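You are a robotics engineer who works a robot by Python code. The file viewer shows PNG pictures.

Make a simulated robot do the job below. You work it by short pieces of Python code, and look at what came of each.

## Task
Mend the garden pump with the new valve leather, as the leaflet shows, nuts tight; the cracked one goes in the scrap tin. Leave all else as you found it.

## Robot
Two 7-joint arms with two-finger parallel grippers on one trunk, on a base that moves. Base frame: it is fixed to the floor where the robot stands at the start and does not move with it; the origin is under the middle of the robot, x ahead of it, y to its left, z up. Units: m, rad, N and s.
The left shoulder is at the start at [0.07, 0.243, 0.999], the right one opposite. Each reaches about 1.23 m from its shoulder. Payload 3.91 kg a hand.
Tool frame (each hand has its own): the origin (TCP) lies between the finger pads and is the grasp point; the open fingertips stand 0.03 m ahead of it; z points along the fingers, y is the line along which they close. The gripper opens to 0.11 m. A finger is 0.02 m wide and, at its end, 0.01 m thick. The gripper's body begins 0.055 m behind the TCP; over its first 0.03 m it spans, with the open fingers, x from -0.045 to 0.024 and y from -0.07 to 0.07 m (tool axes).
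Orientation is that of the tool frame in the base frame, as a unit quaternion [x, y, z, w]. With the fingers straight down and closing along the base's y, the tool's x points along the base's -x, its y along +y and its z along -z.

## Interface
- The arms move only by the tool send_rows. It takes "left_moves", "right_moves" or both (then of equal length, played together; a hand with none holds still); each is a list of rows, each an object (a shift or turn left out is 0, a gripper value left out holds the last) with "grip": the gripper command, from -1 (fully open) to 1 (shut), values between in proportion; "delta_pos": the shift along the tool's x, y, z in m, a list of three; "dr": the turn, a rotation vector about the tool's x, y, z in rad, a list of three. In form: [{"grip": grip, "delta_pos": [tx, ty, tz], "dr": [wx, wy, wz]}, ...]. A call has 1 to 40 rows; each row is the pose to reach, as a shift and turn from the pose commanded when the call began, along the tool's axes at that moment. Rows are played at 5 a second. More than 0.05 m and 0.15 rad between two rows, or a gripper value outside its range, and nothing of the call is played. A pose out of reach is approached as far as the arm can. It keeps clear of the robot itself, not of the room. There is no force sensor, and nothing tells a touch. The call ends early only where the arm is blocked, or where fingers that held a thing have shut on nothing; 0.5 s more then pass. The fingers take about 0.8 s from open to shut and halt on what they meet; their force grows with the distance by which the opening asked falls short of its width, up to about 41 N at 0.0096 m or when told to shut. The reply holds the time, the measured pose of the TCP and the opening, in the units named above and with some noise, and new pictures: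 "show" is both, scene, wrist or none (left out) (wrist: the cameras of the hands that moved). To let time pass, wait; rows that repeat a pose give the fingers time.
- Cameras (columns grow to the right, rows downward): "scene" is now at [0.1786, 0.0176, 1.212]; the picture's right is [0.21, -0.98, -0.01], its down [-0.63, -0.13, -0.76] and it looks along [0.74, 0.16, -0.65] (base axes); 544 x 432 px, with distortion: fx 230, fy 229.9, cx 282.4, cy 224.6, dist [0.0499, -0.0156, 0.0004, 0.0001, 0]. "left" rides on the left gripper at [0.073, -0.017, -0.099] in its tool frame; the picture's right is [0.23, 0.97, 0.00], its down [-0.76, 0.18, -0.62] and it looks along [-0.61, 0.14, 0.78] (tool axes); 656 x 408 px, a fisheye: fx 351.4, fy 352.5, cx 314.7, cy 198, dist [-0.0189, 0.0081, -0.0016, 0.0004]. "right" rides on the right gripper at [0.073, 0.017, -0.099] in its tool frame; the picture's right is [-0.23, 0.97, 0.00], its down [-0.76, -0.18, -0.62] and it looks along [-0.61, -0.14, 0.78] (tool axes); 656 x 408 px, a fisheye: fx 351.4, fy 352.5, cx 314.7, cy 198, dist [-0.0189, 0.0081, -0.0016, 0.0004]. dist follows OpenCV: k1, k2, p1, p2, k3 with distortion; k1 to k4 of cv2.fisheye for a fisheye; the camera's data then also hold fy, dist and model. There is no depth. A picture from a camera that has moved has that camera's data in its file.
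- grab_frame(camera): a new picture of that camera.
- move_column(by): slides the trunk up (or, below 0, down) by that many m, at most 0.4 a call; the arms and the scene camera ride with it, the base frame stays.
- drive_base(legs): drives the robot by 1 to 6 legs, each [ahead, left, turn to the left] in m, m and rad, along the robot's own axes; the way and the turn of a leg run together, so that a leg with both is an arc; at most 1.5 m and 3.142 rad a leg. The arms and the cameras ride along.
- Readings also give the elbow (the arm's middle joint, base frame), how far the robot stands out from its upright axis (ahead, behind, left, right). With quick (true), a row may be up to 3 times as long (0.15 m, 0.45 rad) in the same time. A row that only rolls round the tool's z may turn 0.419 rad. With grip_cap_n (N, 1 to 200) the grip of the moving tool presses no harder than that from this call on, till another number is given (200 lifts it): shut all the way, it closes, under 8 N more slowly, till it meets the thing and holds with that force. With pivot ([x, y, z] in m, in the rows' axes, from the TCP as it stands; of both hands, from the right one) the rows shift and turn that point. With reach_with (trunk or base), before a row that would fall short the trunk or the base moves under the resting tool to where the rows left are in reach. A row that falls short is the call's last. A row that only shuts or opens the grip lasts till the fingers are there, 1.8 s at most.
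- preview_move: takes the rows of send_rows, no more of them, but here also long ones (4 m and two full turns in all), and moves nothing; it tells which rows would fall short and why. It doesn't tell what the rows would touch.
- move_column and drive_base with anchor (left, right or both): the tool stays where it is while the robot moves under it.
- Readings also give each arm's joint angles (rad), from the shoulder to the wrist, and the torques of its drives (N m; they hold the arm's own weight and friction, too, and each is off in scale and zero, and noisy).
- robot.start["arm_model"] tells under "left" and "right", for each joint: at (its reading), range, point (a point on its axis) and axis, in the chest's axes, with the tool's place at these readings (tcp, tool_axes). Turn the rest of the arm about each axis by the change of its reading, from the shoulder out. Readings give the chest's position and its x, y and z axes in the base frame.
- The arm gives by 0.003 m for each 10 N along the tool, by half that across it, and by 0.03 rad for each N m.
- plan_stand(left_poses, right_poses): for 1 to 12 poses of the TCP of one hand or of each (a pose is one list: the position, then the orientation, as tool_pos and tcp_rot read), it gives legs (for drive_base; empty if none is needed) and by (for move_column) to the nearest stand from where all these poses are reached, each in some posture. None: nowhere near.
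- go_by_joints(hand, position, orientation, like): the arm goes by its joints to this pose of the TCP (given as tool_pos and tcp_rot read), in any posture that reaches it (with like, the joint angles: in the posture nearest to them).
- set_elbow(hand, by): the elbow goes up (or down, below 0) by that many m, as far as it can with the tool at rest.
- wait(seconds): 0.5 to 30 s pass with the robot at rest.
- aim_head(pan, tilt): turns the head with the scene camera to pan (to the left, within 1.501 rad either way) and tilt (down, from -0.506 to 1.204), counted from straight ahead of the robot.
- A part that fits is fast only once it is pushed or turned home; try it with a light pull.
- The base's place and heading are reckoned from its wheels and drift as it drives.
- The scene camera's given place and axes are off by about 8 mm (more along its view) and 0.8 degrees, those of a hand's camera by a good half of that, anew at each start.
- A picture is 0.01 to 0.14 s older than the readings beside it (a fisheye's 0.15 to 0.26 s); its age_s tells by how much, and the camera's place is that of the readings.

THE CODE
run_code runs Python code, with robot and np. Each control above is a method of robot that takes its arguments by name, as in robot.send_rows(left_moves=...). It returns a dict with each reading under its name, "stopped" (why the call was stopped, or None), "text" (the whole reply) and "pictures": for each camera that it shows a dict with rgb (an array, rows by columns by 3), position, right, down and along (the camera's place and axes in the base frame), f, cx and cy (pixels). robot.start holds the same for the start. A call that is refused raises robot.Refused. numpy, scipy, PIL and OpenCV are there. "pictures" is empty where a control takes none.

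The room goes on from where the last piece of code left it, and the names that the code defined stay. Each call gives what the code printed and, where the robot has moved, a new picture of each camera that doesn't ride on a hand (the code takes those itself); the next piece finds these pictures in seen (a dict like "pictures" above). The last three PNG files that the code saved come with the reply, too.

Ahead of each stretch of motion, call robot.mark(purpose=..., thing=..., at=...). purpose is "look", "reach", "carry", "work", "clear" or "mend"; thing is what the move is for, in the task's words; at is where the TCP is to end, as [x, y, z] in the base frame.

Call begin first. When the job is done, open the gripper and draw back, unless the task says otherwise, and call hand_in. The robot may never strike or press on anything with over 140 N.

Request:
begin()

```text
The code runs in /workdir/runs/start0.
t: 0.0
left_tool_pos: [0.8826, 0.2582, 0.9713]
left_tcp_rot: [0.0, 1.0, 0.004, 0.0]
left_width: 0.1099
left_joint angles: [1.438, 0.67, -1.005, 1.534, 1.407, -2.028, 0.789]
left_joint torques: [55.63, 2.78, 20.56, 5.2, 0.21, 0.14, -0.31]
left_elbow: [0.5101, 0.5557, 0.9596]
right_tool_pos: [0.6914, -0.4764, 0.8822]
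right_tcp_rot: [-0.002, 1.0, -0.003, -0.002]
right_width: 0.1102
right_joint angles: [0.923, 1.141, -0.578, 1.967, 1.449, -2.005, 0.66]
right_joint torques: [26.64, 25.27, 11.12, 3.2, -0.11, -0.01, 0.34]
right_elbow: [0.2833, -0.7246, 0.8757]
trunk travel left (down, up): [-0.444, 0.496]
robot x, y, heading: [-0.0023, -0.0001, 0.0]
stands out: [0.951, 0.269, 0.652, 0.825]
chest position: [0.0297, -0.0017, 1.0004]
chest axes: [[0.9995, 0.0, -0.0301], [0.0, 1.0, 0.0016], [0.0301, -0.0016, 0.9995]]
head pan, tilt: [0.209, 0.675]
at 0 s; pictures: scene
```

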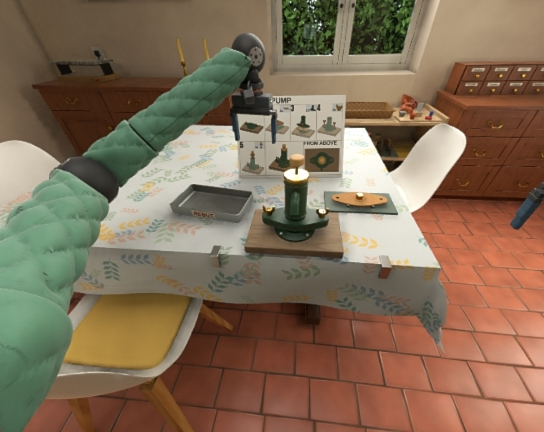

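```python
from PIL import Image
import cv2, json
print(robot.start.keys())
print(robot.start['arm_model'])
def save(p,name,scale=1,crop=None):
    im=Image.fromarray(p['rgb'])
    if crop: im=im.crop(crop)
    if scale!=1: im=im.resize((int(im.width*scale),int(im.height*scale)),Image.LANCZOS)
    im.save(name)
P={}
for c in ['scene','left','right']:
    r=robot.grab_frame(camera=c)
    P[c]=r['pictures'][c]
    print({k:v for k,v in P[c].items() if k!='rgb'})
save(P['scene'],'s.png',4,(150,70,420,290))
save(P['left'],'l.png',2)
save(P['right'],'r.png',2)
```

```text
dict_keys(['stopped', 'text', 't', 'left_tool_pos', 'left_tcp_rot', 'left_width', 'left_joint angles', 'left_joint torques', 'left_elbow', 'right_tool_pos', 'right_tcp_rot', 'right_width', 'right_joint angles', 'right_joint torques', 'right_elbow', 'trunk travel left (down, up)', 'robot x, y, heading', 'stands out', 'chest position', 'chest axes', 'head pan, tilt', 'pictures', 'arm_model'])
{'left': {'at': [1.43798, 0.67073, -1.00444, 1.53484, 1.40691, -2.02877, 0.78889], 'range': [[-1.15192, 2.96706], [-0.40143, 2.56563], [-2.56563, 2.56563], [0.03491, 2.51327], [-2.86234, 2.86234], [-2.00713, 2.00713], [-3.00197, 3.00197]], 'point': [[0.0399, 0.1574, -0.0009], [0.0399, 0.2441, -0.001], [0.1664, 0.3449, -0.0142], [0.4828, 0.5556, -0.0271], [0.6075, 0.4776, 0.0455], [0.8126, 0.2612, 0.2077], [0.8159, 0.2614, 0.1528]], 'axis': [[0.0, -1.0, 0.0016], [0.1025, 0.0016, 0.9947], [-0.7793, -0.6213, 0.0813], [0.2452, -0.4217, -0.8729], [-0.6043, 0.6376, -0.4778], [-0.708, -0.7048, -0.0452], [-0.0608, -0.003, 0.9981]], 'slides': [False, False, False, False, False, False, False], 'tcp': [0.8241, 0.2618, 0.0181], 'tool_axes': [[-0.9982, -0.0002, -0.0608], [-0.0004, 1.0, 0.003], [0.0608, 0.003, -0.9981]]}, 'right': {'at':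 [0.9238, 1.14197, -0.57823, 1.96699, 1.44845, -2.00591, 0.66008], 'range': [[-1.15192, 2.96706], [-0.40143, 2.56563], [-2.56563, 2.56563], [0.03491, 2.51327], [-2.86234, 2.86234], [-2.00713, 2.00713], [-3.00197, 3.00197]], 'point': [[0.0399, -0.1543, -0.0004], [0.0399, -0.2409, -0.0003], [0.0949, -0.3885, -0.0391], [0.2564, -0.7245, -0.1149], [0.3909, -0.6628, -0.0444], [0.6252, -0.4722, 0.1107], [0.6283, -0.4726, 0.0558]], 'axis': [[0.0, -1.0, 0.0016], [-0.5784, -0.0013, -0.8157], [0.3391, -0.9098, -0.2391], [-0.3052, -0.3468, 0.8869], [0.6901, 0.5613, 0.4569], [0.6141, -0.7882, 0.0408], [0.0564, -0.0077, -0.9984]], 'slides': [False, False, False, False, False, False, False], 'tcp': [0.6359, -0.4737, -0.079], 'tool_axes': [[-0.9984, -0.0028, -0.0564], [-0.0024, 1.0, -0.0078], [0.0564, -0.0077, -0.9984]]}}
{'position': array([0.1786, 0.0176, 1.212 ]), 'right': array([ 0.2076, -0.9782, -0.0078]), 'down': array([-0.6346, -0.1286, -0.762 ]), 'along': array([ 0.7444,  0.1631, -0.6475]), 'f': 230.0, 'cx': 282.4, 'cy': 224.6, 'fy': 229.9, 'dist': array([ 0.0499, -0.0156,  0.0004,  0.0001,  0.    ]), 'model': 'radial', 'age_s': 0.025}
{'position': array([0.8108, 0.2397, 1.0693]), 'right': array([-0.227 ,  0.9739,  0.0071]), 'down': array([0.762 , 0.173 , 0.6241]), 'along': array([ 0.6065,  0.1471, -0.7814]), 'f': 351.4, 'cx': 314.7, 'cy': 198.0, 'fy': 352.5, 'dist': array([-0.0189,  0.0081, -0.0016,  0.0004]), 'model': 'fisheye', 'age_s': 0.233}
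{'position': array([ 0.6176, -0.459 ,  0.9818]), 'right': array([ 0.2232,  0.9748, -0.0053]), 'down': array([ 0.7645, -0.1716,  0.6214]), 'along': array([ 0.6048, -0.1427, -0.7835]), 'f': 351.4, 'cx': 314.7, 'cy': 198.0, 'fy': 352.5, 'dist': array([-0.0189,  0.0081, -0.0016,  0.0004]), 'model': 'fisheye', 'age_s': 0.227}
at 0 s; pictures: s.png, l.png, r.png
```

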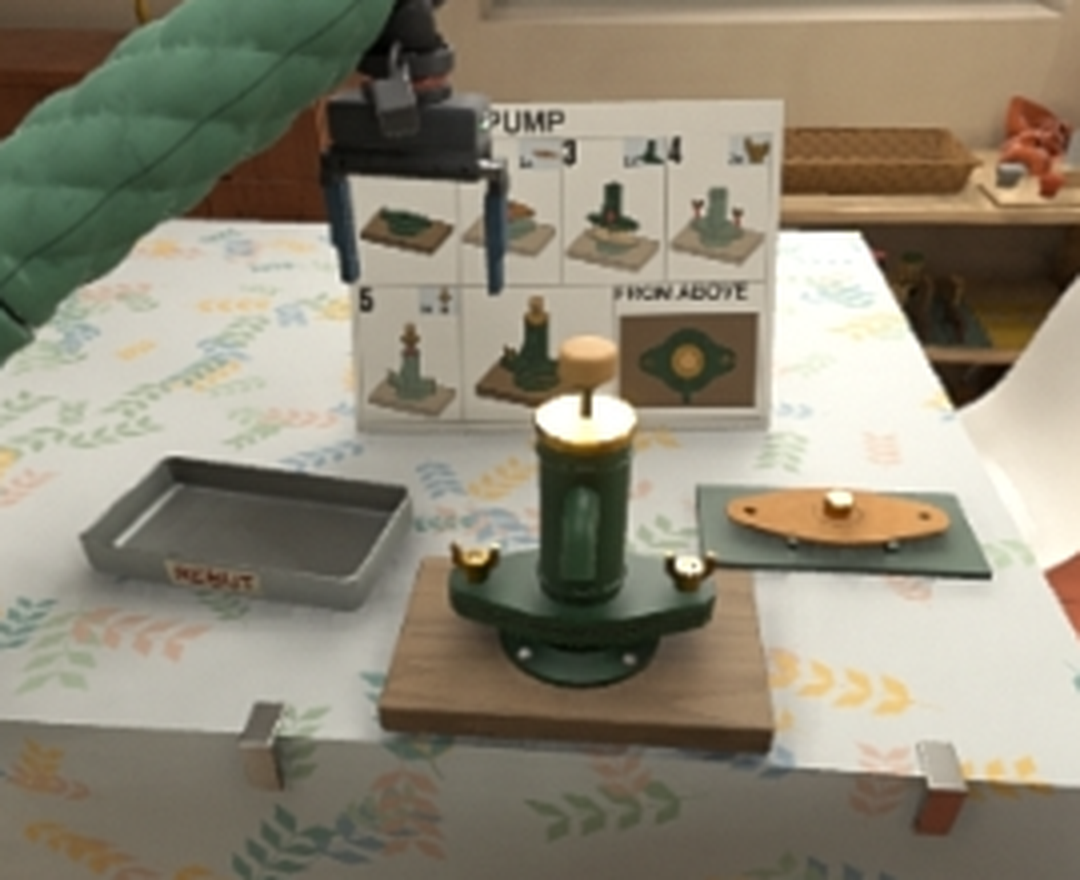

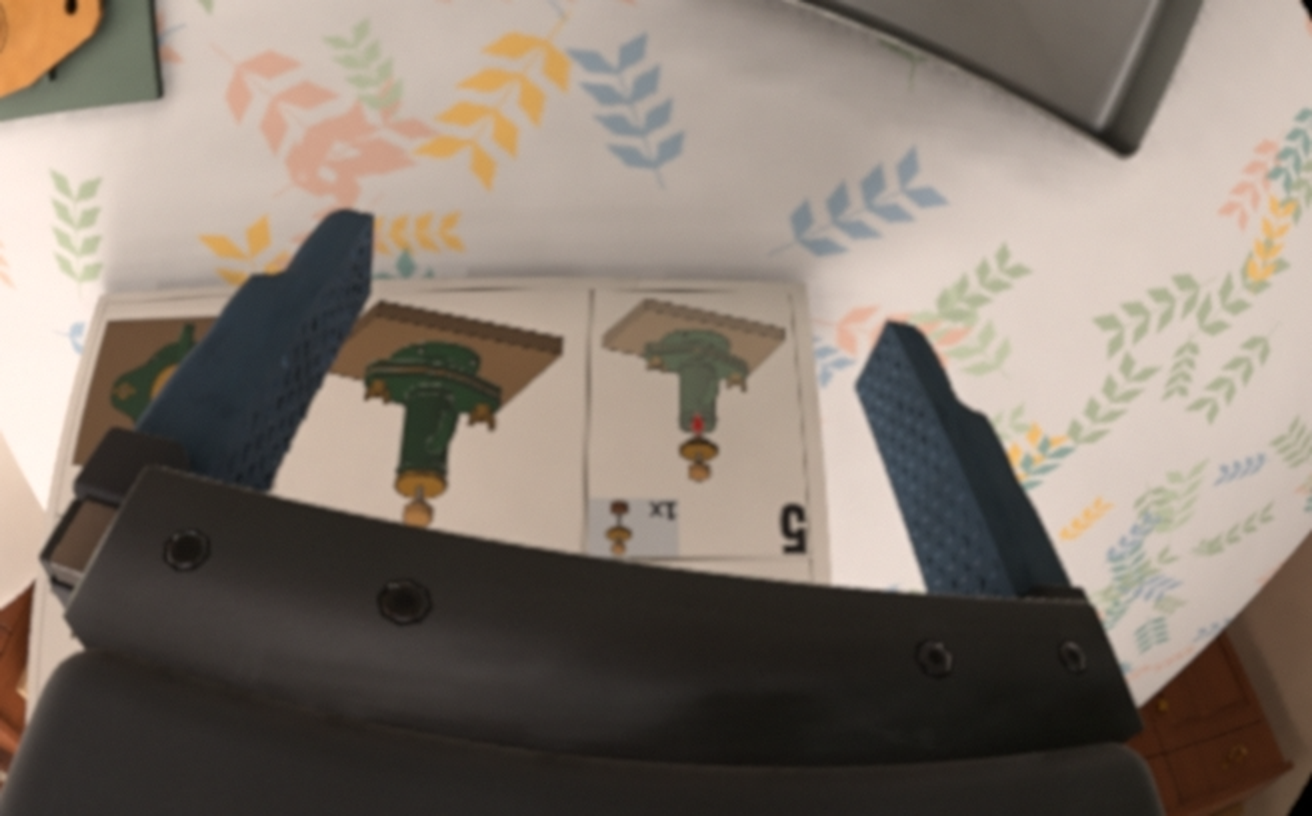

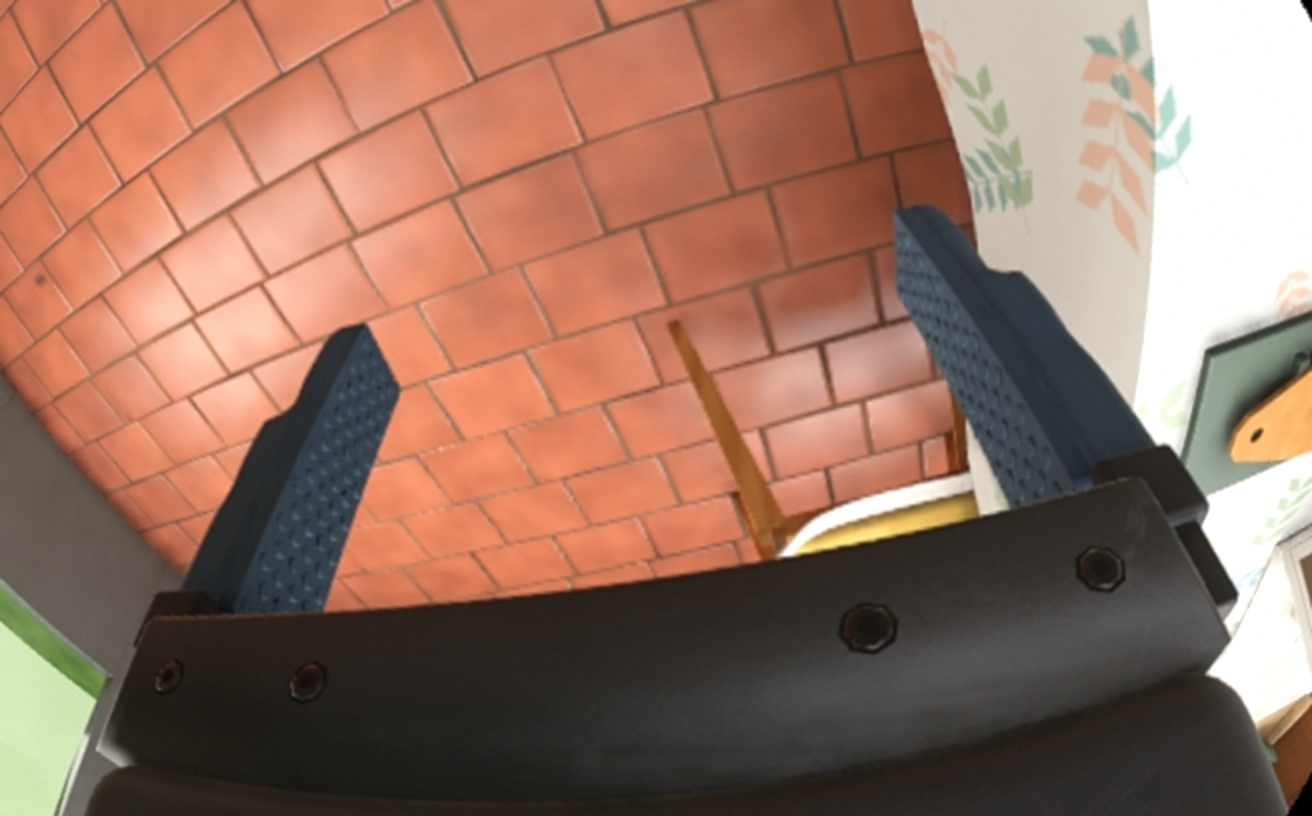

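```python
from scipy.spatial.transform import Rotation as Rot
def grab(c,n=1):
    ps=[robot.grab_frame(camera=c)['pictures'][c] for _ in range(n)]
    p=dict(ps[-1])
    p['rgb']=np.clip(np.mean([q['rgb'].astype(float) for q in ps],0)+.5,0,255).astype(np.uint8)
    for k in ['position','right','down','along']:
        p[k]=np.mean([q[k] for q in ps],0)
    return p
def K(p): return np.array([[p['f'],0,p['cx']],[0,p['fy'],p['cy']],[0,0,1.]])
def RC(p):
    M=np.stack([p['right'],p['down'],p['along']],1)
    u,s,vt=np.linalg.svd(M); return u@vt
def ray(p,uv):
    a=np.array(uv,float).reshape(1,1,2)
    if p['model']=='fisheye': n=cv2.fisheye.undistortPoints(a,K(p),np.array(p['dist'],float).reshape(4,1))
    else: n=cv2.undistortPoints(a,K(p),np.array(p['dist'],float))
    d=RC(p)@np.array([n[0,0,0],n[0,0,1],1.]); return np.array(p['position']),d/np.linalg.norm(d)
def proj(p,X):
    X=np.atleast_2d(np.array(X,float)); c=(X-p['position'])@RC(p)
    if p['model']=='fisheye': uv,_=cv2.fisheye.projectPoints(c.reshape(-1,1,3),np.zeros(3),np.zeros(3),K(p),np.array(p['dist'],float))
    else: uv,_=cv2.projectPoints(c.reshape(-1,1,3),np.zeros(3),np.zeros(3),K(p),np.array(p['dist'],float))
    return uv.reshape(-1,2)
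def onz(p,uv,z):
    o,d=ray(p,uv); return o+d*(z-o[2])/d[2]
def tri(obs):
    A=np.zeros((3,3));b=np.zeros(3);rs=[ray(p,uv) for p,uv in obs]
    for o,d in rs:
        M=np.eye(3)-np.outer(d,d);A+=M;b+=M@o
    X=np.linalg.solve(A,b)
    return X,[float(np.linalg.norm(np.cross(X-o,d))) for o,d in rs]
def zoom(p,name,crop,scale,step=10,pts=None,gamma=1):
    x0,y0,x1,y1=crop
    a=p['rgb'][y0:y1,x0:x1]
    if gamma!=1: a=(255*(a/255.)**gamma).astype(np.uint8)
    im=cv2.resize(a,None,fx=scale,fy=scale,interpolation=cv2.INTER_CUBIC).copy()
    if step:
        for x in range((x0//step+1)*step,x1,step):
            X=int((x-x0+.5)*scale); cv2.line(im,(X,0),(X,8),(255,0,255),1); cv2.putText(im,str(x),(X-12,20),0,.4,(255,0,255),1)
            for y in range((y0//step+1)*step,y1,step):
                cv2.circle(im,(X,int((y-y0+.5)*scale)),1,(255,0,255),-1)
        for y in range((y0//step+1)*step,y1,step):
            Y=int((y-y0+.5)*scale); cv2.line(im,(0,Y),(8,Y),(255,0,255),1); cv2.putText(im,str(y),(10,Y+4),0,.4,(255,0,255),1)
    if pts is not None:
        for u,v in pts: cv2.circle(im,(int((u-x0+.5)*scale),int((v-y0+.5)*scale)),2,(0,255,255),-1)
    Image.fromarray(im).save(name)
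np.set_printoptions(precision=4,suppress=True)
S0=grab('scene',12);L0=grab('left',6);R0=grab('right',6)
zoom(S0,'a.png',(232,90,352,182),10,0)
zoom(S0,'b.png',(240,145,405,262),8)
zoom(S0,'c.png',(160,170,270,235),10)
print(robot.grab_frame(camera='scene')['text'])
```

```text
taken
at 0 s; pictures: a.png, b.png, c.png
```

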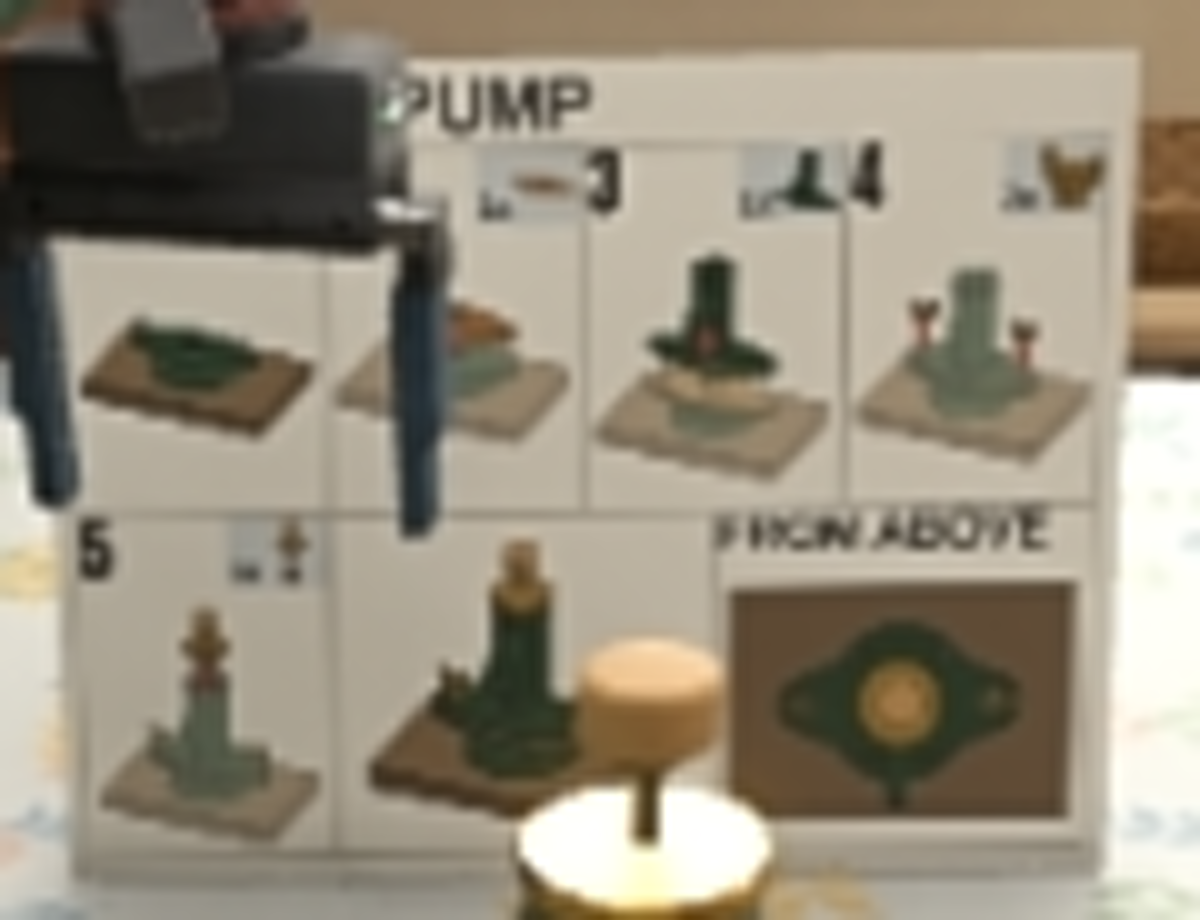

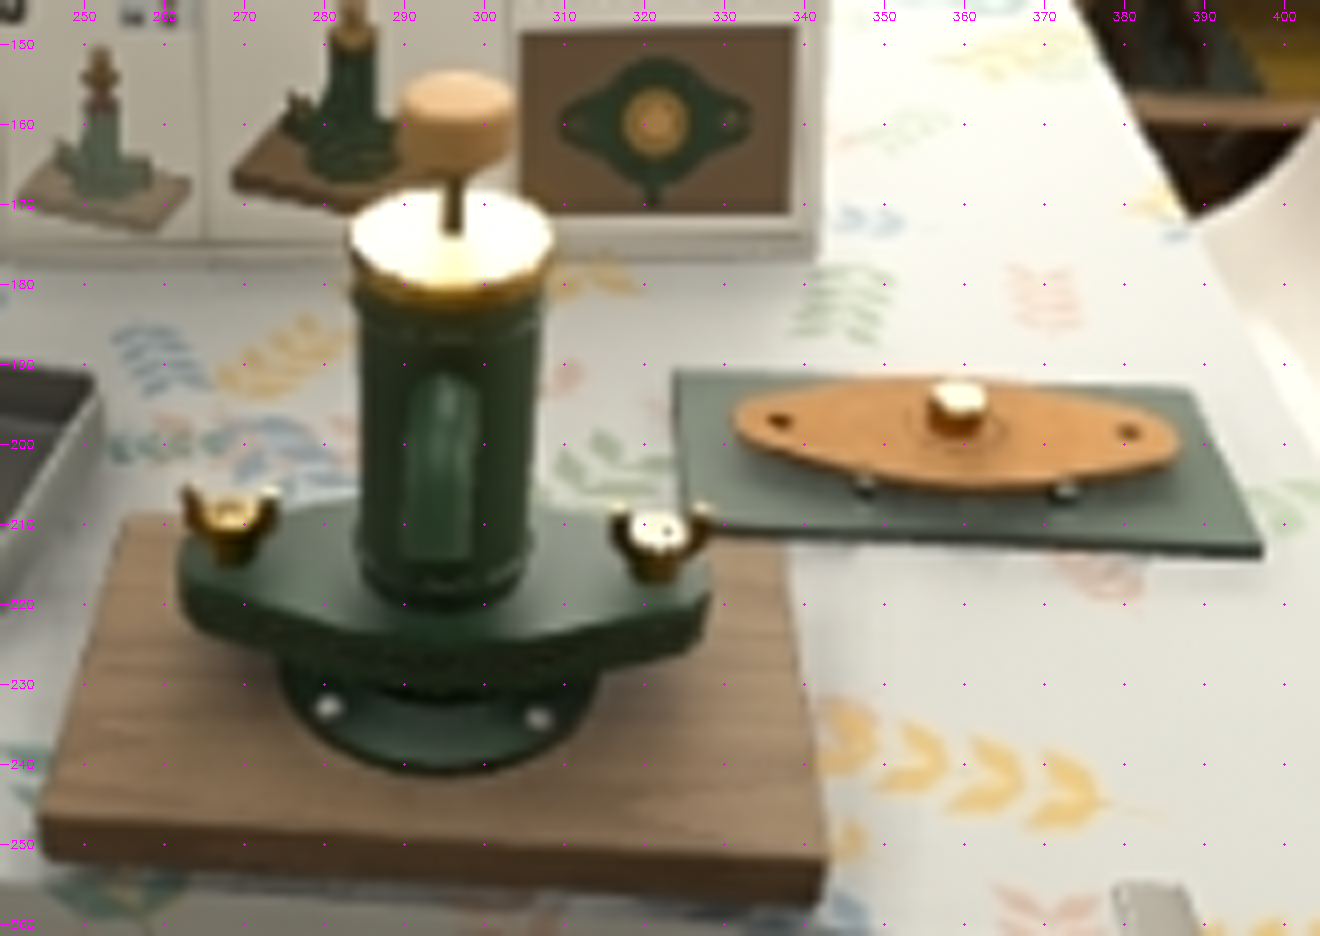

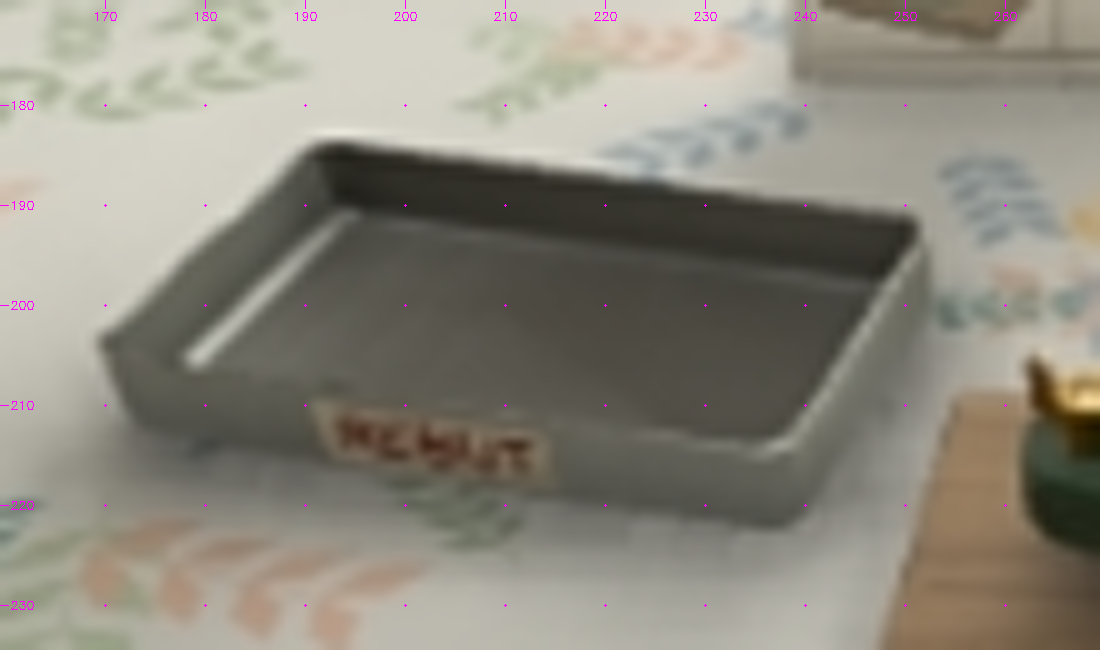

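```python
# mat far-left corner, mat far right corner, mat near right, leaflet bottom corners, tin far-left corner, leather holes
print('mat FL',tri([(S0,(323.6,191)),(L0,(80.5,48))]))
print('mat NR',tri([(S0,(397,212.7)),(R0,(603,174.5))]))
print('hole R',tri([(S0,(380.6,198.5)),(R0,(628,217.5))]))
print('hole L',tri([(S0,(337,197)),(L0,(35.5,2))]))
print('leaf BL',tri([(S0,(238.8,177.5)),(L0,(403,140))]))
print('leaf BR',tri([(S0,(341.5,177)),(L0,(51,145))]))
print('tin FL',tri([(S0,(191.5,184)),(L0,(565,77))]))
zoom(L0,'a.png',(150,135,420,290),5,0)
im=Image.open('a.png').rotate(180);im.save('a.png')
zoom(L0,'b.png',(0,0,120,80),8)
zoom(R0,'c.png',(560,140,656,260),8)
```

```text
mat FL (array([0.9154, 0.0234, 0.7589]), [0.0003125164076168483, 0.0003125164076169087])
mat NR (array([ 0.8239, -0.2121,  0.7608]), [0.0015166398551308218, 0.0015166398551305878])
hole R (array([ 0.8759, -0.1644,  0.7777]), [0.001463548472051605, 0.0014635484720518658])
hole L (array([ 0.8617, -0.0247,  0.7745]), [0.0010997754760857256, 0.0010997754760856536])
leaf BL (array([0.9604, 0.3701, 0.7529]), [0.001934914335430456, 0.0019349143354304634])
leaf BR (array([ 1.0431, -0.0398,  0.7554]), [0.002162505196973706, 0.0021625051969738148])
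tin FL (array([0.8265, 0.4962, 0.7863]), [0.00307361075152165, 0.0030736107515216236])
at 0 s; pictures: a.png, b.png, c.png
```

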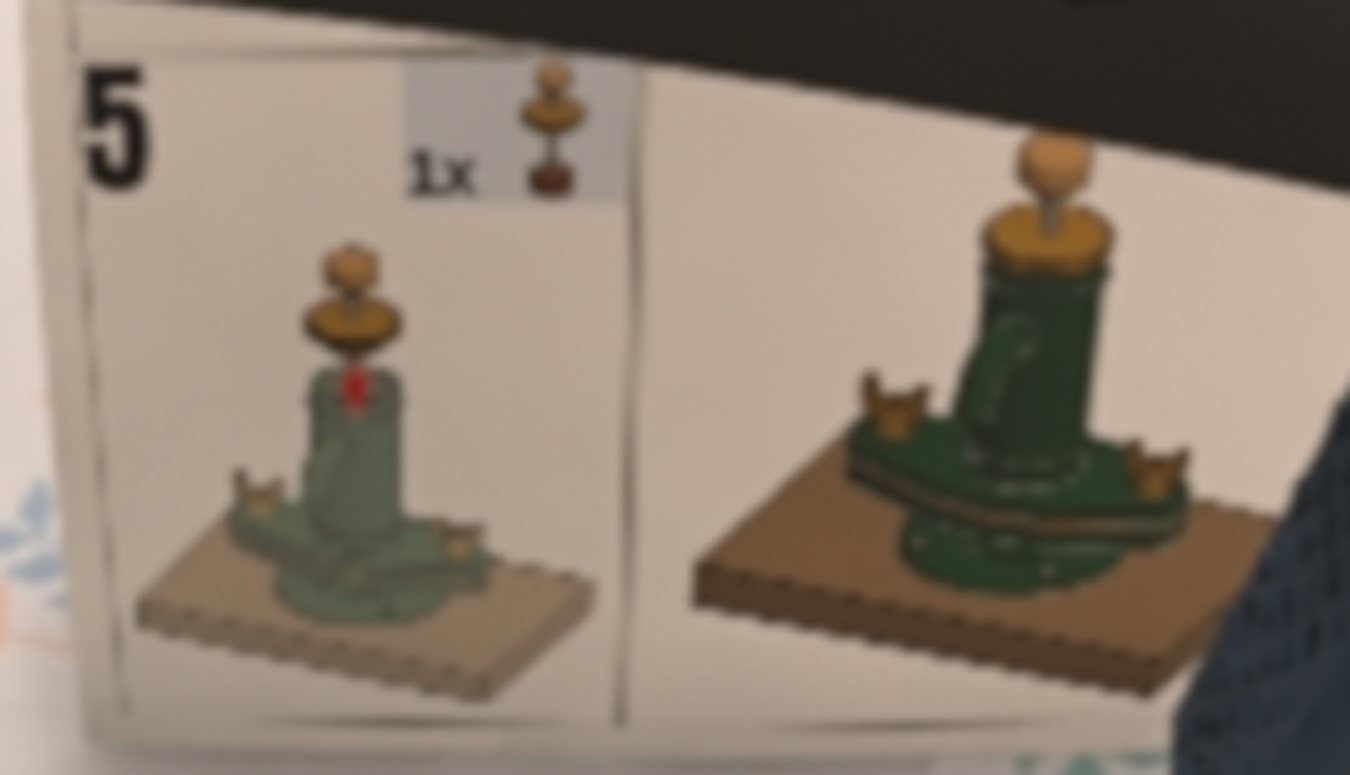

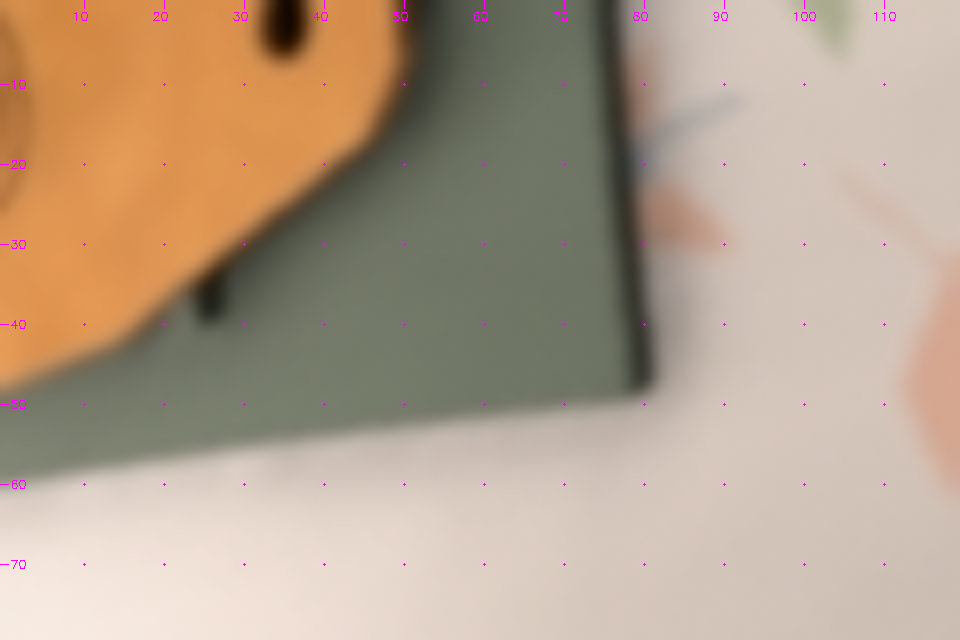

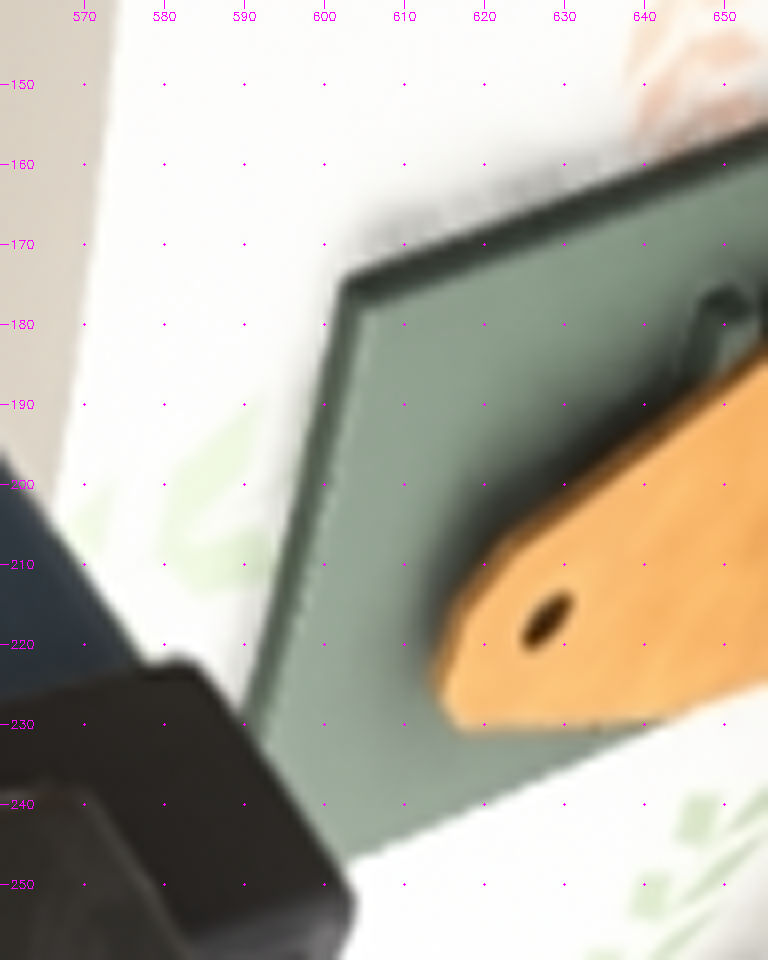

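```python
ZT=0.755
for n,uv in dict(bNL=(245,252),bNR=(342,258)).items(): print(n,onz(S0,uv,ZT))
for z in [0.772,0.775,0.778]:
    print(z,[onz(S0,uv,z) for uv in [(244.2,246),(343,251.5),(255,209),(337.5,211.5)]])
for z in [0.82,0.83,0.84,0.85,0.86]:
    a=onz(S0,(268.3,208.5),z);b=onz(S0,(321.8,210.7),z);print(z,a,b,np.linalg.norm(a-b),(a+b)/2)
def onx(p,uv,x):
    o,d=ray(p,uv); return o+d*(x-o[0])/d[0]
for x in [0.665,0.675]:
    for n,uv in dict(knobtop=(296.6,156.3),kl=(289.3,157),kr=(304,157),cap=(296,174),capl=(283.3,174),capr=(308.7,174),bl=(284.5,200),br=(306.5,200)).items(): print(x,n,onx(S0,uv,x))
print('tin',[onz(S0,uv,0.786) for uv in [(191,183.7),(251.5,191.3),(238,214.5),(169.5,204)]])
print('mat',[onz(S0,uv,0.76) for uv in [(323.6,191),(388.5,193),(397,212.7)]])
print('table edge',[onz(S0,uv,ZT) for uv in [(100,249),(215,253),(385,263),(440,267),(365,128),(200,125)]])
```

```text
bNL [0.5726 0.2077 0.755 ]
bNR [ 0.6034 -0.0473  0.755 ]
0.772 [array([0.5781, 0.2099, 0.772 ]), array([ 0.6106, -0.0471,  0.772 ]), array([0.7427, 0.2308, 0.772 ]), array([ 0.7812, -0.0283,  0.772 ])]
0.775 [array([0.5754, 0.2086, 0.775 ]), array([ 0.6077, -0.0466,  0.775 ]), array([0.7389, 0.2294, 0.775 ]), array([ 0.7771, -0.028 ,  0.775 ])]
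0.778 [array([0.5727, 0.2073, 0.778 ]), array([ 0.6047, -0.0462,  0.778 ]), array([0.735 , 0.2279, 0.778 ]), array([ 0.773 , -0.0277,  0.778 ])]
0.82 [0.6911 0.1708 0.82  ] [0.7107 0.0199 0.82  ] 0.15217000697227212 [0.7009 0.0954 0.82  ]
0.83 [0.678  0.1669 0.83  ] [0.6971 0.0199 0.83  ] 0.148288119039306 [0.6876 0.0934 0.83  ]
0.84 [0.6649 0.163  0.84  ] [0.6835 0.0198 0.84  ] 0.14440623110633988 [0.6742 0.0914 0.84  ]
0.85 [0.6519 0.1591 0.85  ] [0.67   0.0198 0.85  ] 0.14052434317337373 [0.6609 0.0894 0.85  ]
0.86 [0.6388 0.1552 0.86  ] [0.6564 0.0197 0.86  ] 0.13664245524040763 [0.6476 0.0875 0.86  ]
0.665 knobtop [0.665  0.0902 0.9945]
0.665 kl [0.665  0.1067 0.9915]
0.665 kr [0.665  0.0736 0.9943]
0.665 cap [0.665  0.0902 0.9511]
0.665 capl [0.665  0.1207 0.948 ]
0.665 capr [0.665  0.0604 0.9541]
0.665 bl [0.665  0.1179 0.8738]
0.665 br [0.665  0.061  0.8814]
0.675 knobtop [0.675  0.0917 0.99  ]
0.675 kl [0.675  0.1085 0.987 ]
0.675 kr [0.675  0.0747 0.9898]
0.675 cap [0.675  0.0917 0.9457]
0.675 capl [0.675  0.1228 0.9426]
0.675 capr [0.675  0.0613 0.9488]
0.675 bl [0.675  0.12   0.8669]
0.675 br [0.675  0.0619 0.8746]
tin [array([0.8257, 0.4948, 0.786 ]), array([0.8207, 0.2662, 0.786 ]), array([0.6878, 0.266 , 0.786 ]), array([0.6962, 0.4978, 0.786 ])]
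mat [array([0.9132, 0.0236, 0.76  ]), array([ 0.9429, -0.202 ,  0.76  ]), array([ 0.8277, -0.2129,  0.76  ])]
table edge [array([0.5074, 0.5931, 0.755 ]), array([0.5533, 0.2852, 0.755 ]), array([ 0.6088, -0.153 ,  0.755 ]), array([ 0.6234, -0.2812,  0.755 ]), array([ 1.6574, -0.1605,  0.755 ]), array([1.5291, 0.8257, 0.755 ])]
at 0 s; pictures: none, as the robot has not moved
```

```python
r=robot.grab_frame(camera='scene')
print({k:v for k,v in r.items() if k!='pictures'})
st=robot.start
AM=st['arm_model']
def chestT(r):
    T=np.eye(4);T[:3,:3]=np.array(r['chest axes']).T;T[:3,3]=r['chest position'];return T
def fk(h,q,pts=False):
    m=AM[h];T=np.eye(4);P=[];A=[]
    for i in range(7):
        a=np.array(m['axis'][i]);a=a/np.linalg.norm(a);p=np.array(m['point'][i])
        P.append(T[:3,:3]@p+T[:3,3]);A.append(T[:3,:3]@a)
        R=Rot.from_rotvec(a*(q[i]-m['at'][i])).as_matrix();E=np.eye(4);E[:3,:3]=R;E[:3,3]=p-R@p;T=T@E
    M=np.eye(4);M[:3,:3]=np.array(m['tool_axes']).T;M[:3,3]=m['tcp']
    return (T@M,np.array(P),np.array(A)) if pts else T@M
for h in ['left','right']:
    print(chestT(st)@fk(h,st[h+'_joint angles']),st[h+'_tool_pos'])
def pose(r,h): return np.array(r[h+'_tool_pos'],float),Rot.from_quat(r[h+'_tcp_rot'])
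p,R=pose(st,'left')
loc=np.array([[0,.06,.03],[0,-.06,.03],[.024,.07,-.055],[.024,-.07,-.055],[.073,-.017,-.099]])
uv=proj(S0,p+R.apply(loc))
T=chestT(st)@fk('left',st['left_joint angles'])
uv2=proj(S0,T[:3,3]+loc@T[:3,:3].T)
print(uv,uv2)
zoom(S0,'a.png',(215,25,300,150),9,10,uv,gamma=.6)
print([m for m in dir(robot) if not m.startswith('_')])
```

```text
{'stopped': None, 'text': 'taken', 'taken': ''}
[[-0.9995 -0.0003  0.0305  0.8543]
 [-0.0001  1.      0.0041  0.2596]
 [-0.0305  0.0042 -0.9994  0.9938]
 [ 0.      0.      0.      1.    ]] [0.8826, 0.2582, 0.9713]
[[-0.9996 -0.0037  0.0261  0.6631]
 [-0.0037  1.     -0.0045 -0.4746]
 [-0.0262 -0.0045 -0.9996  0.901 ]
 [ 0.      0.      0.      1.    ]] [0.6914, -0.4764, 0.8822]
[[237.1452 138.013 ]
 [273.3115 141.0629]
 [227.0459 110.9362]
 [273.9409 114.0992]
 [248.9335  99.5281]] [[232.5852 133.8155]
 [270.4728 136.7726]
 [220.9491 105.2924]
 [270.4369 108.2652]
 [243.2403  93.034 ]]
['Refused', 'start']
at 0 s; pictures: a.png
```

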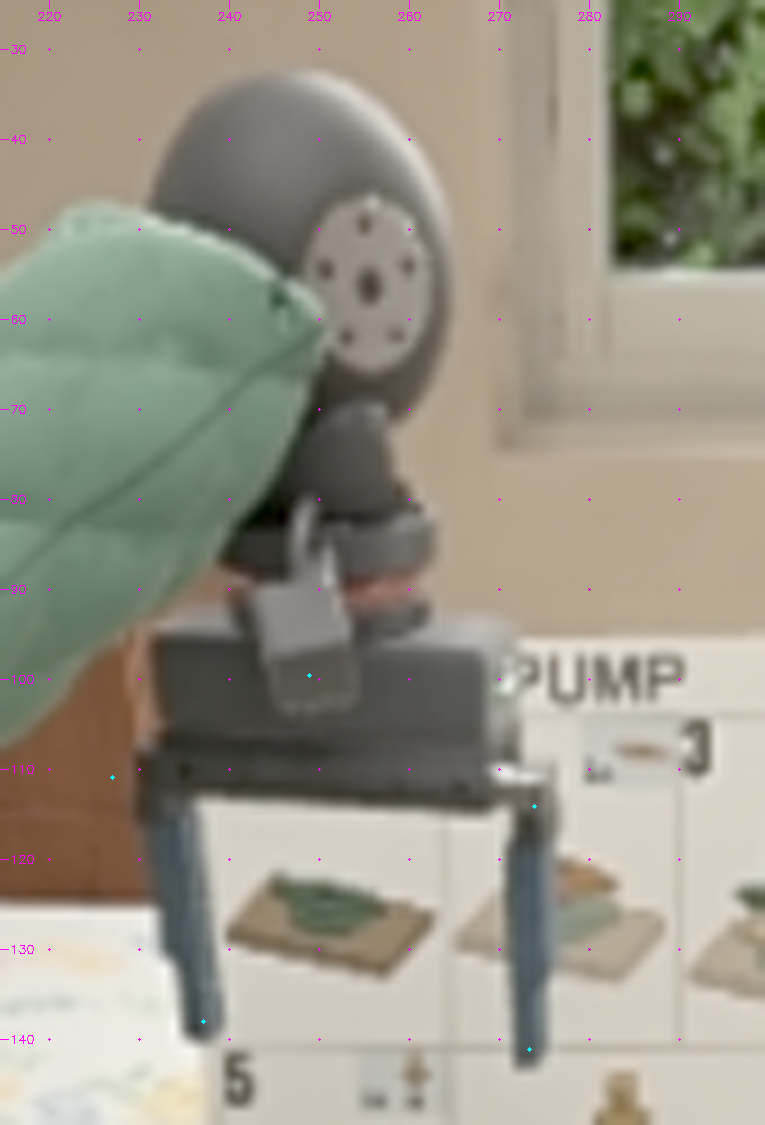

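```python
from scipy.optimize import least_squares
C=np.array([0.672,0.091]);YAW=np.radians(7.3)
ex=np.array([np.cos(YAW),np.sin(YAW),0]);ey=np.array([-np.sin(YAW),np.cos(YAW),0]);ez=np.array([0,0,1.])
RD=Rot.from_quat([0,1,0,0])
def Rh(yaw,tilt=0):
    # yaw about z from the standard down pose; tilt>0 leans the wrist away from the camera side
    return Rot.from_euler('z',yaw)*Rot.from_euler('y',tilt)*RD
def ik(h,p,R,dz,q0):
    Tc=chestT(st).copy();Tc[2,3]+=dz
    rg=np.array(AM[h]['range'])
    def f(q):
        T=Tc@fk(h,q)
        return np.r_[(T[:3,3]-p)*10,(Rot.from_matrix(T[:3,:3])*R.inv()).as_rotvec()*3,0.02*(q-q0)]
    s=least_squares(f,np.clip(q0,rg[:,0]+.05,rg[:,1]-.05),bounds=(rg[:,0]+.03,rg[:,1]-.03))
    return s.x,np.linalg.norm(s.fun[:6])
print(Rh(0,.7).as_matrix())
for dz in [0,0.2]:
  for h,sg in [('left',1),('right',-1)]:
    N=np.r_[C,0.835]+sg*0.072*ey
    q=np.array(st[h+'_joint angles'])
    for a in [0,45,90,135,180]:
        R=Rh(YAW+sg*np.radians(a),np.radians(48));p=N-R.apply([0,0,.022])
        q,e=ik(h,p,R,dz,q);print(dz,h,a,q.round(2),round(e,3))
  q=np.array(st['left_joint angles'])
  for z in [1.0,1.14]:
    q,e=ik('left',np.r_[C,z],Rh(YAW),dz,q);print(dz,'plunger',z,q.round(2),round(e,3))
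```

```text
[[-0.7648  0.     -0.6442]
 [ 0.      1.      0.    ]
 [ 0.6442  0.     -0.7648]]
0 left 0 [ 1.44  0.71 -1.42  1.67  2.27 -1.98  1.28] 0.0
0 left 45 [ 1.4   0.93 -1.39  1.84  2.3  -1.44  1.78] 0.0
0 left 90 [ 1.41  1.12 -1.42  2.11  1.95 -0.88  2.53] 0.0
0 left 135 [ 2.32  0.96 -2.54  2.18  2.08 -0.22  2.97] 1.037
0 left 180 [ 1.98  0.92 -2.54  2.47  2.83  1.22  2.29] 1.972
0 right 0 [ 1.54  0.35 -1.57  1.48  2.29 -1.98  1.16] 0.001
0 right 45 [ 1.52  0.57 -1.54  1.67  2.36 -1.44  1.7 ] 0.0
0 right 90 [ 1.59  0.76 -1.64  1.96  2.07 -0.81  2.43] 0.0
0 right 135 [ 2.31  0.42 -2.54  2.17  2.83  0.2   2.48] 0.397
0 right 180 [ 2.16  0.47 -2.54  2.26  2.83  0.76  2.72] 1.952
0 plunger 1.0 [ 1.51  0.61 -1.12  1.94  1.68 -1.98  1.47] 0.0
0 plunger 1.14 [ 1.81  0.6  -1.23  1.8   1.9  -1.98  1.43] 0.0
0.2 left 0 [ 1.08  0.65 -1.27  1.58  1.94 -1.98  1.16] 0.0
0.2 left 45 [ 0.95  0.85 -1.15  1.75  2.   -1.46  1.68] 0.0
0.2 left 90 [ 0.81  1.03 -1.09  2.01  1.69 -0.87  2.4 ] 0.0
0.2 left 135 [ 0.1   0.35 -0.17  2.25  0.63 -1.41  2.97] 0.0
0.2 left 180 [-0.   -0.37 -0.01  2.29 -0.34 -1.41  2.97] 0.117
0.2 right 0 [ 1.22  0.32 -1.47  1.39  1.95 -1.98  1.06] 0.0
0.2 right 45 [ 1.12  0.52 -1.34  1.58  2.02 -1.49  1.63] 0.0
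0.2 right 90 [ 1.    0.7  -1.27  1.87  1.69 -0.94  2.37] 0.0
0.2 right 135 [ 0.3   0.26 -0.48  2.11  0.61 -1.39  2.97] 0.0
0.2 right 180 [ 0.   -0.37 -0.27  2.17 -0.33 -1.38  2.97] 0.249
0.2 plunger 1.0 [ 1.15  0.62 -1.08  2.01  1.35 -1.92  1.39] 0.0
0.2 plunger 1.14 [ 1.39  0.61 -1.09  1.98  1.58 -1.98  1.46] 0.0
at 0 s; pictures: none, as the robot has not moved
```

```python
robot.mark(purpose='reach',thing='plunger of the garden pump',at=[0.883,0.258,1.171])
cur=robot.move_column(by=0.2)
print(cur['text'])
for h in ['left','right']:
    print((chestT(cur)@fk(h,cur[h+'_joint angles']))[:3,3],cur[h+'_tool_pos'])
S1=grab('scene',12);L1=grab('left',4);R1=grab('right',4)
print({k:v for k,v in S1.items() if k!='rgb'})
zoom(S1,'a.png',(232,140,352,232),10,0)
zoom(S1,'b.png',(240,205,405,312),8)
save(L1,'l.png',2);Image.open('l.png').rotate(180).save('l.png')
```

```text
t: 3.0
left_tool_pos: [0.8832, 0.2591, 1.1682]
left_tcp_rot: [0.0, 1.0, 0.004, 0.0]
left_width: 0.1099
left_joint angles: [1.433, 0.681, -1.004, 1.557, 1.412, -2.032, 0.801]
left_joint torques: [57.28, 1.91, 21.09, 5.47, 0.31, -0.12, -0.23]
left_elbow: [0.5086, 0.5575, 1.1564]
right_tool_pos: [0.6905, -0.4735, 1.0817]
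right_tcp_rot: [-0.002, 1.0, -0.003, -0.004]
right_width: 0.1102
right_joint angles: [0.915, 1.148, -0.572, 1.983, 1.456, -2.005, 0.67]
right_joint torques: [27.21, 25.18, 11.37, 2.58, -0.03, -0.15, 0.32]
right_elbow: [0.279, -0.7278, 1.076]
trunk travel left (down, up): [-0.644, 0.296]
robot x, y, heading: [-0.0023, -0.0001, 0.0]
stands out: [0.951, 0.269, 0.656, 0.827]
chest position: [0.0355, -0.0021, 1.2016]
chest axes: [[0.9995, 0.0001, -0.0306], [0.0, 1.0, 0.0016], [0.0306, -0.0016, 0.9995]]
head pan, tilt: [0.209, 0.675]
[0.8524 0.2608 1.1929] [0.8832, 0.2591, 1.1682]
[ 0.6625 -0.4728  1.1019] [0.6905, -0.4735, 1.0817]
{'position': array([0.1853, 0.0173, 1.4118]), 'right': array([ 0.2076, -0.9782, -0.0079]), 'down': array([-0.635 , -0.1286, -0.7617]), 'along': array([ 0.7441,  0.1632, -0.6478]), 'f': 230.0, 'cx': 282.4, 'cy': 224.6, 'fy': 229.9, 'dist': array([ 0.0499, -0.0156,  0.0004,  0.0001,  0.    ]), 'model': 'radial', 'age_s': 0.032}
at 3 s; pictures: scene, a.png, b.png, l.png
```

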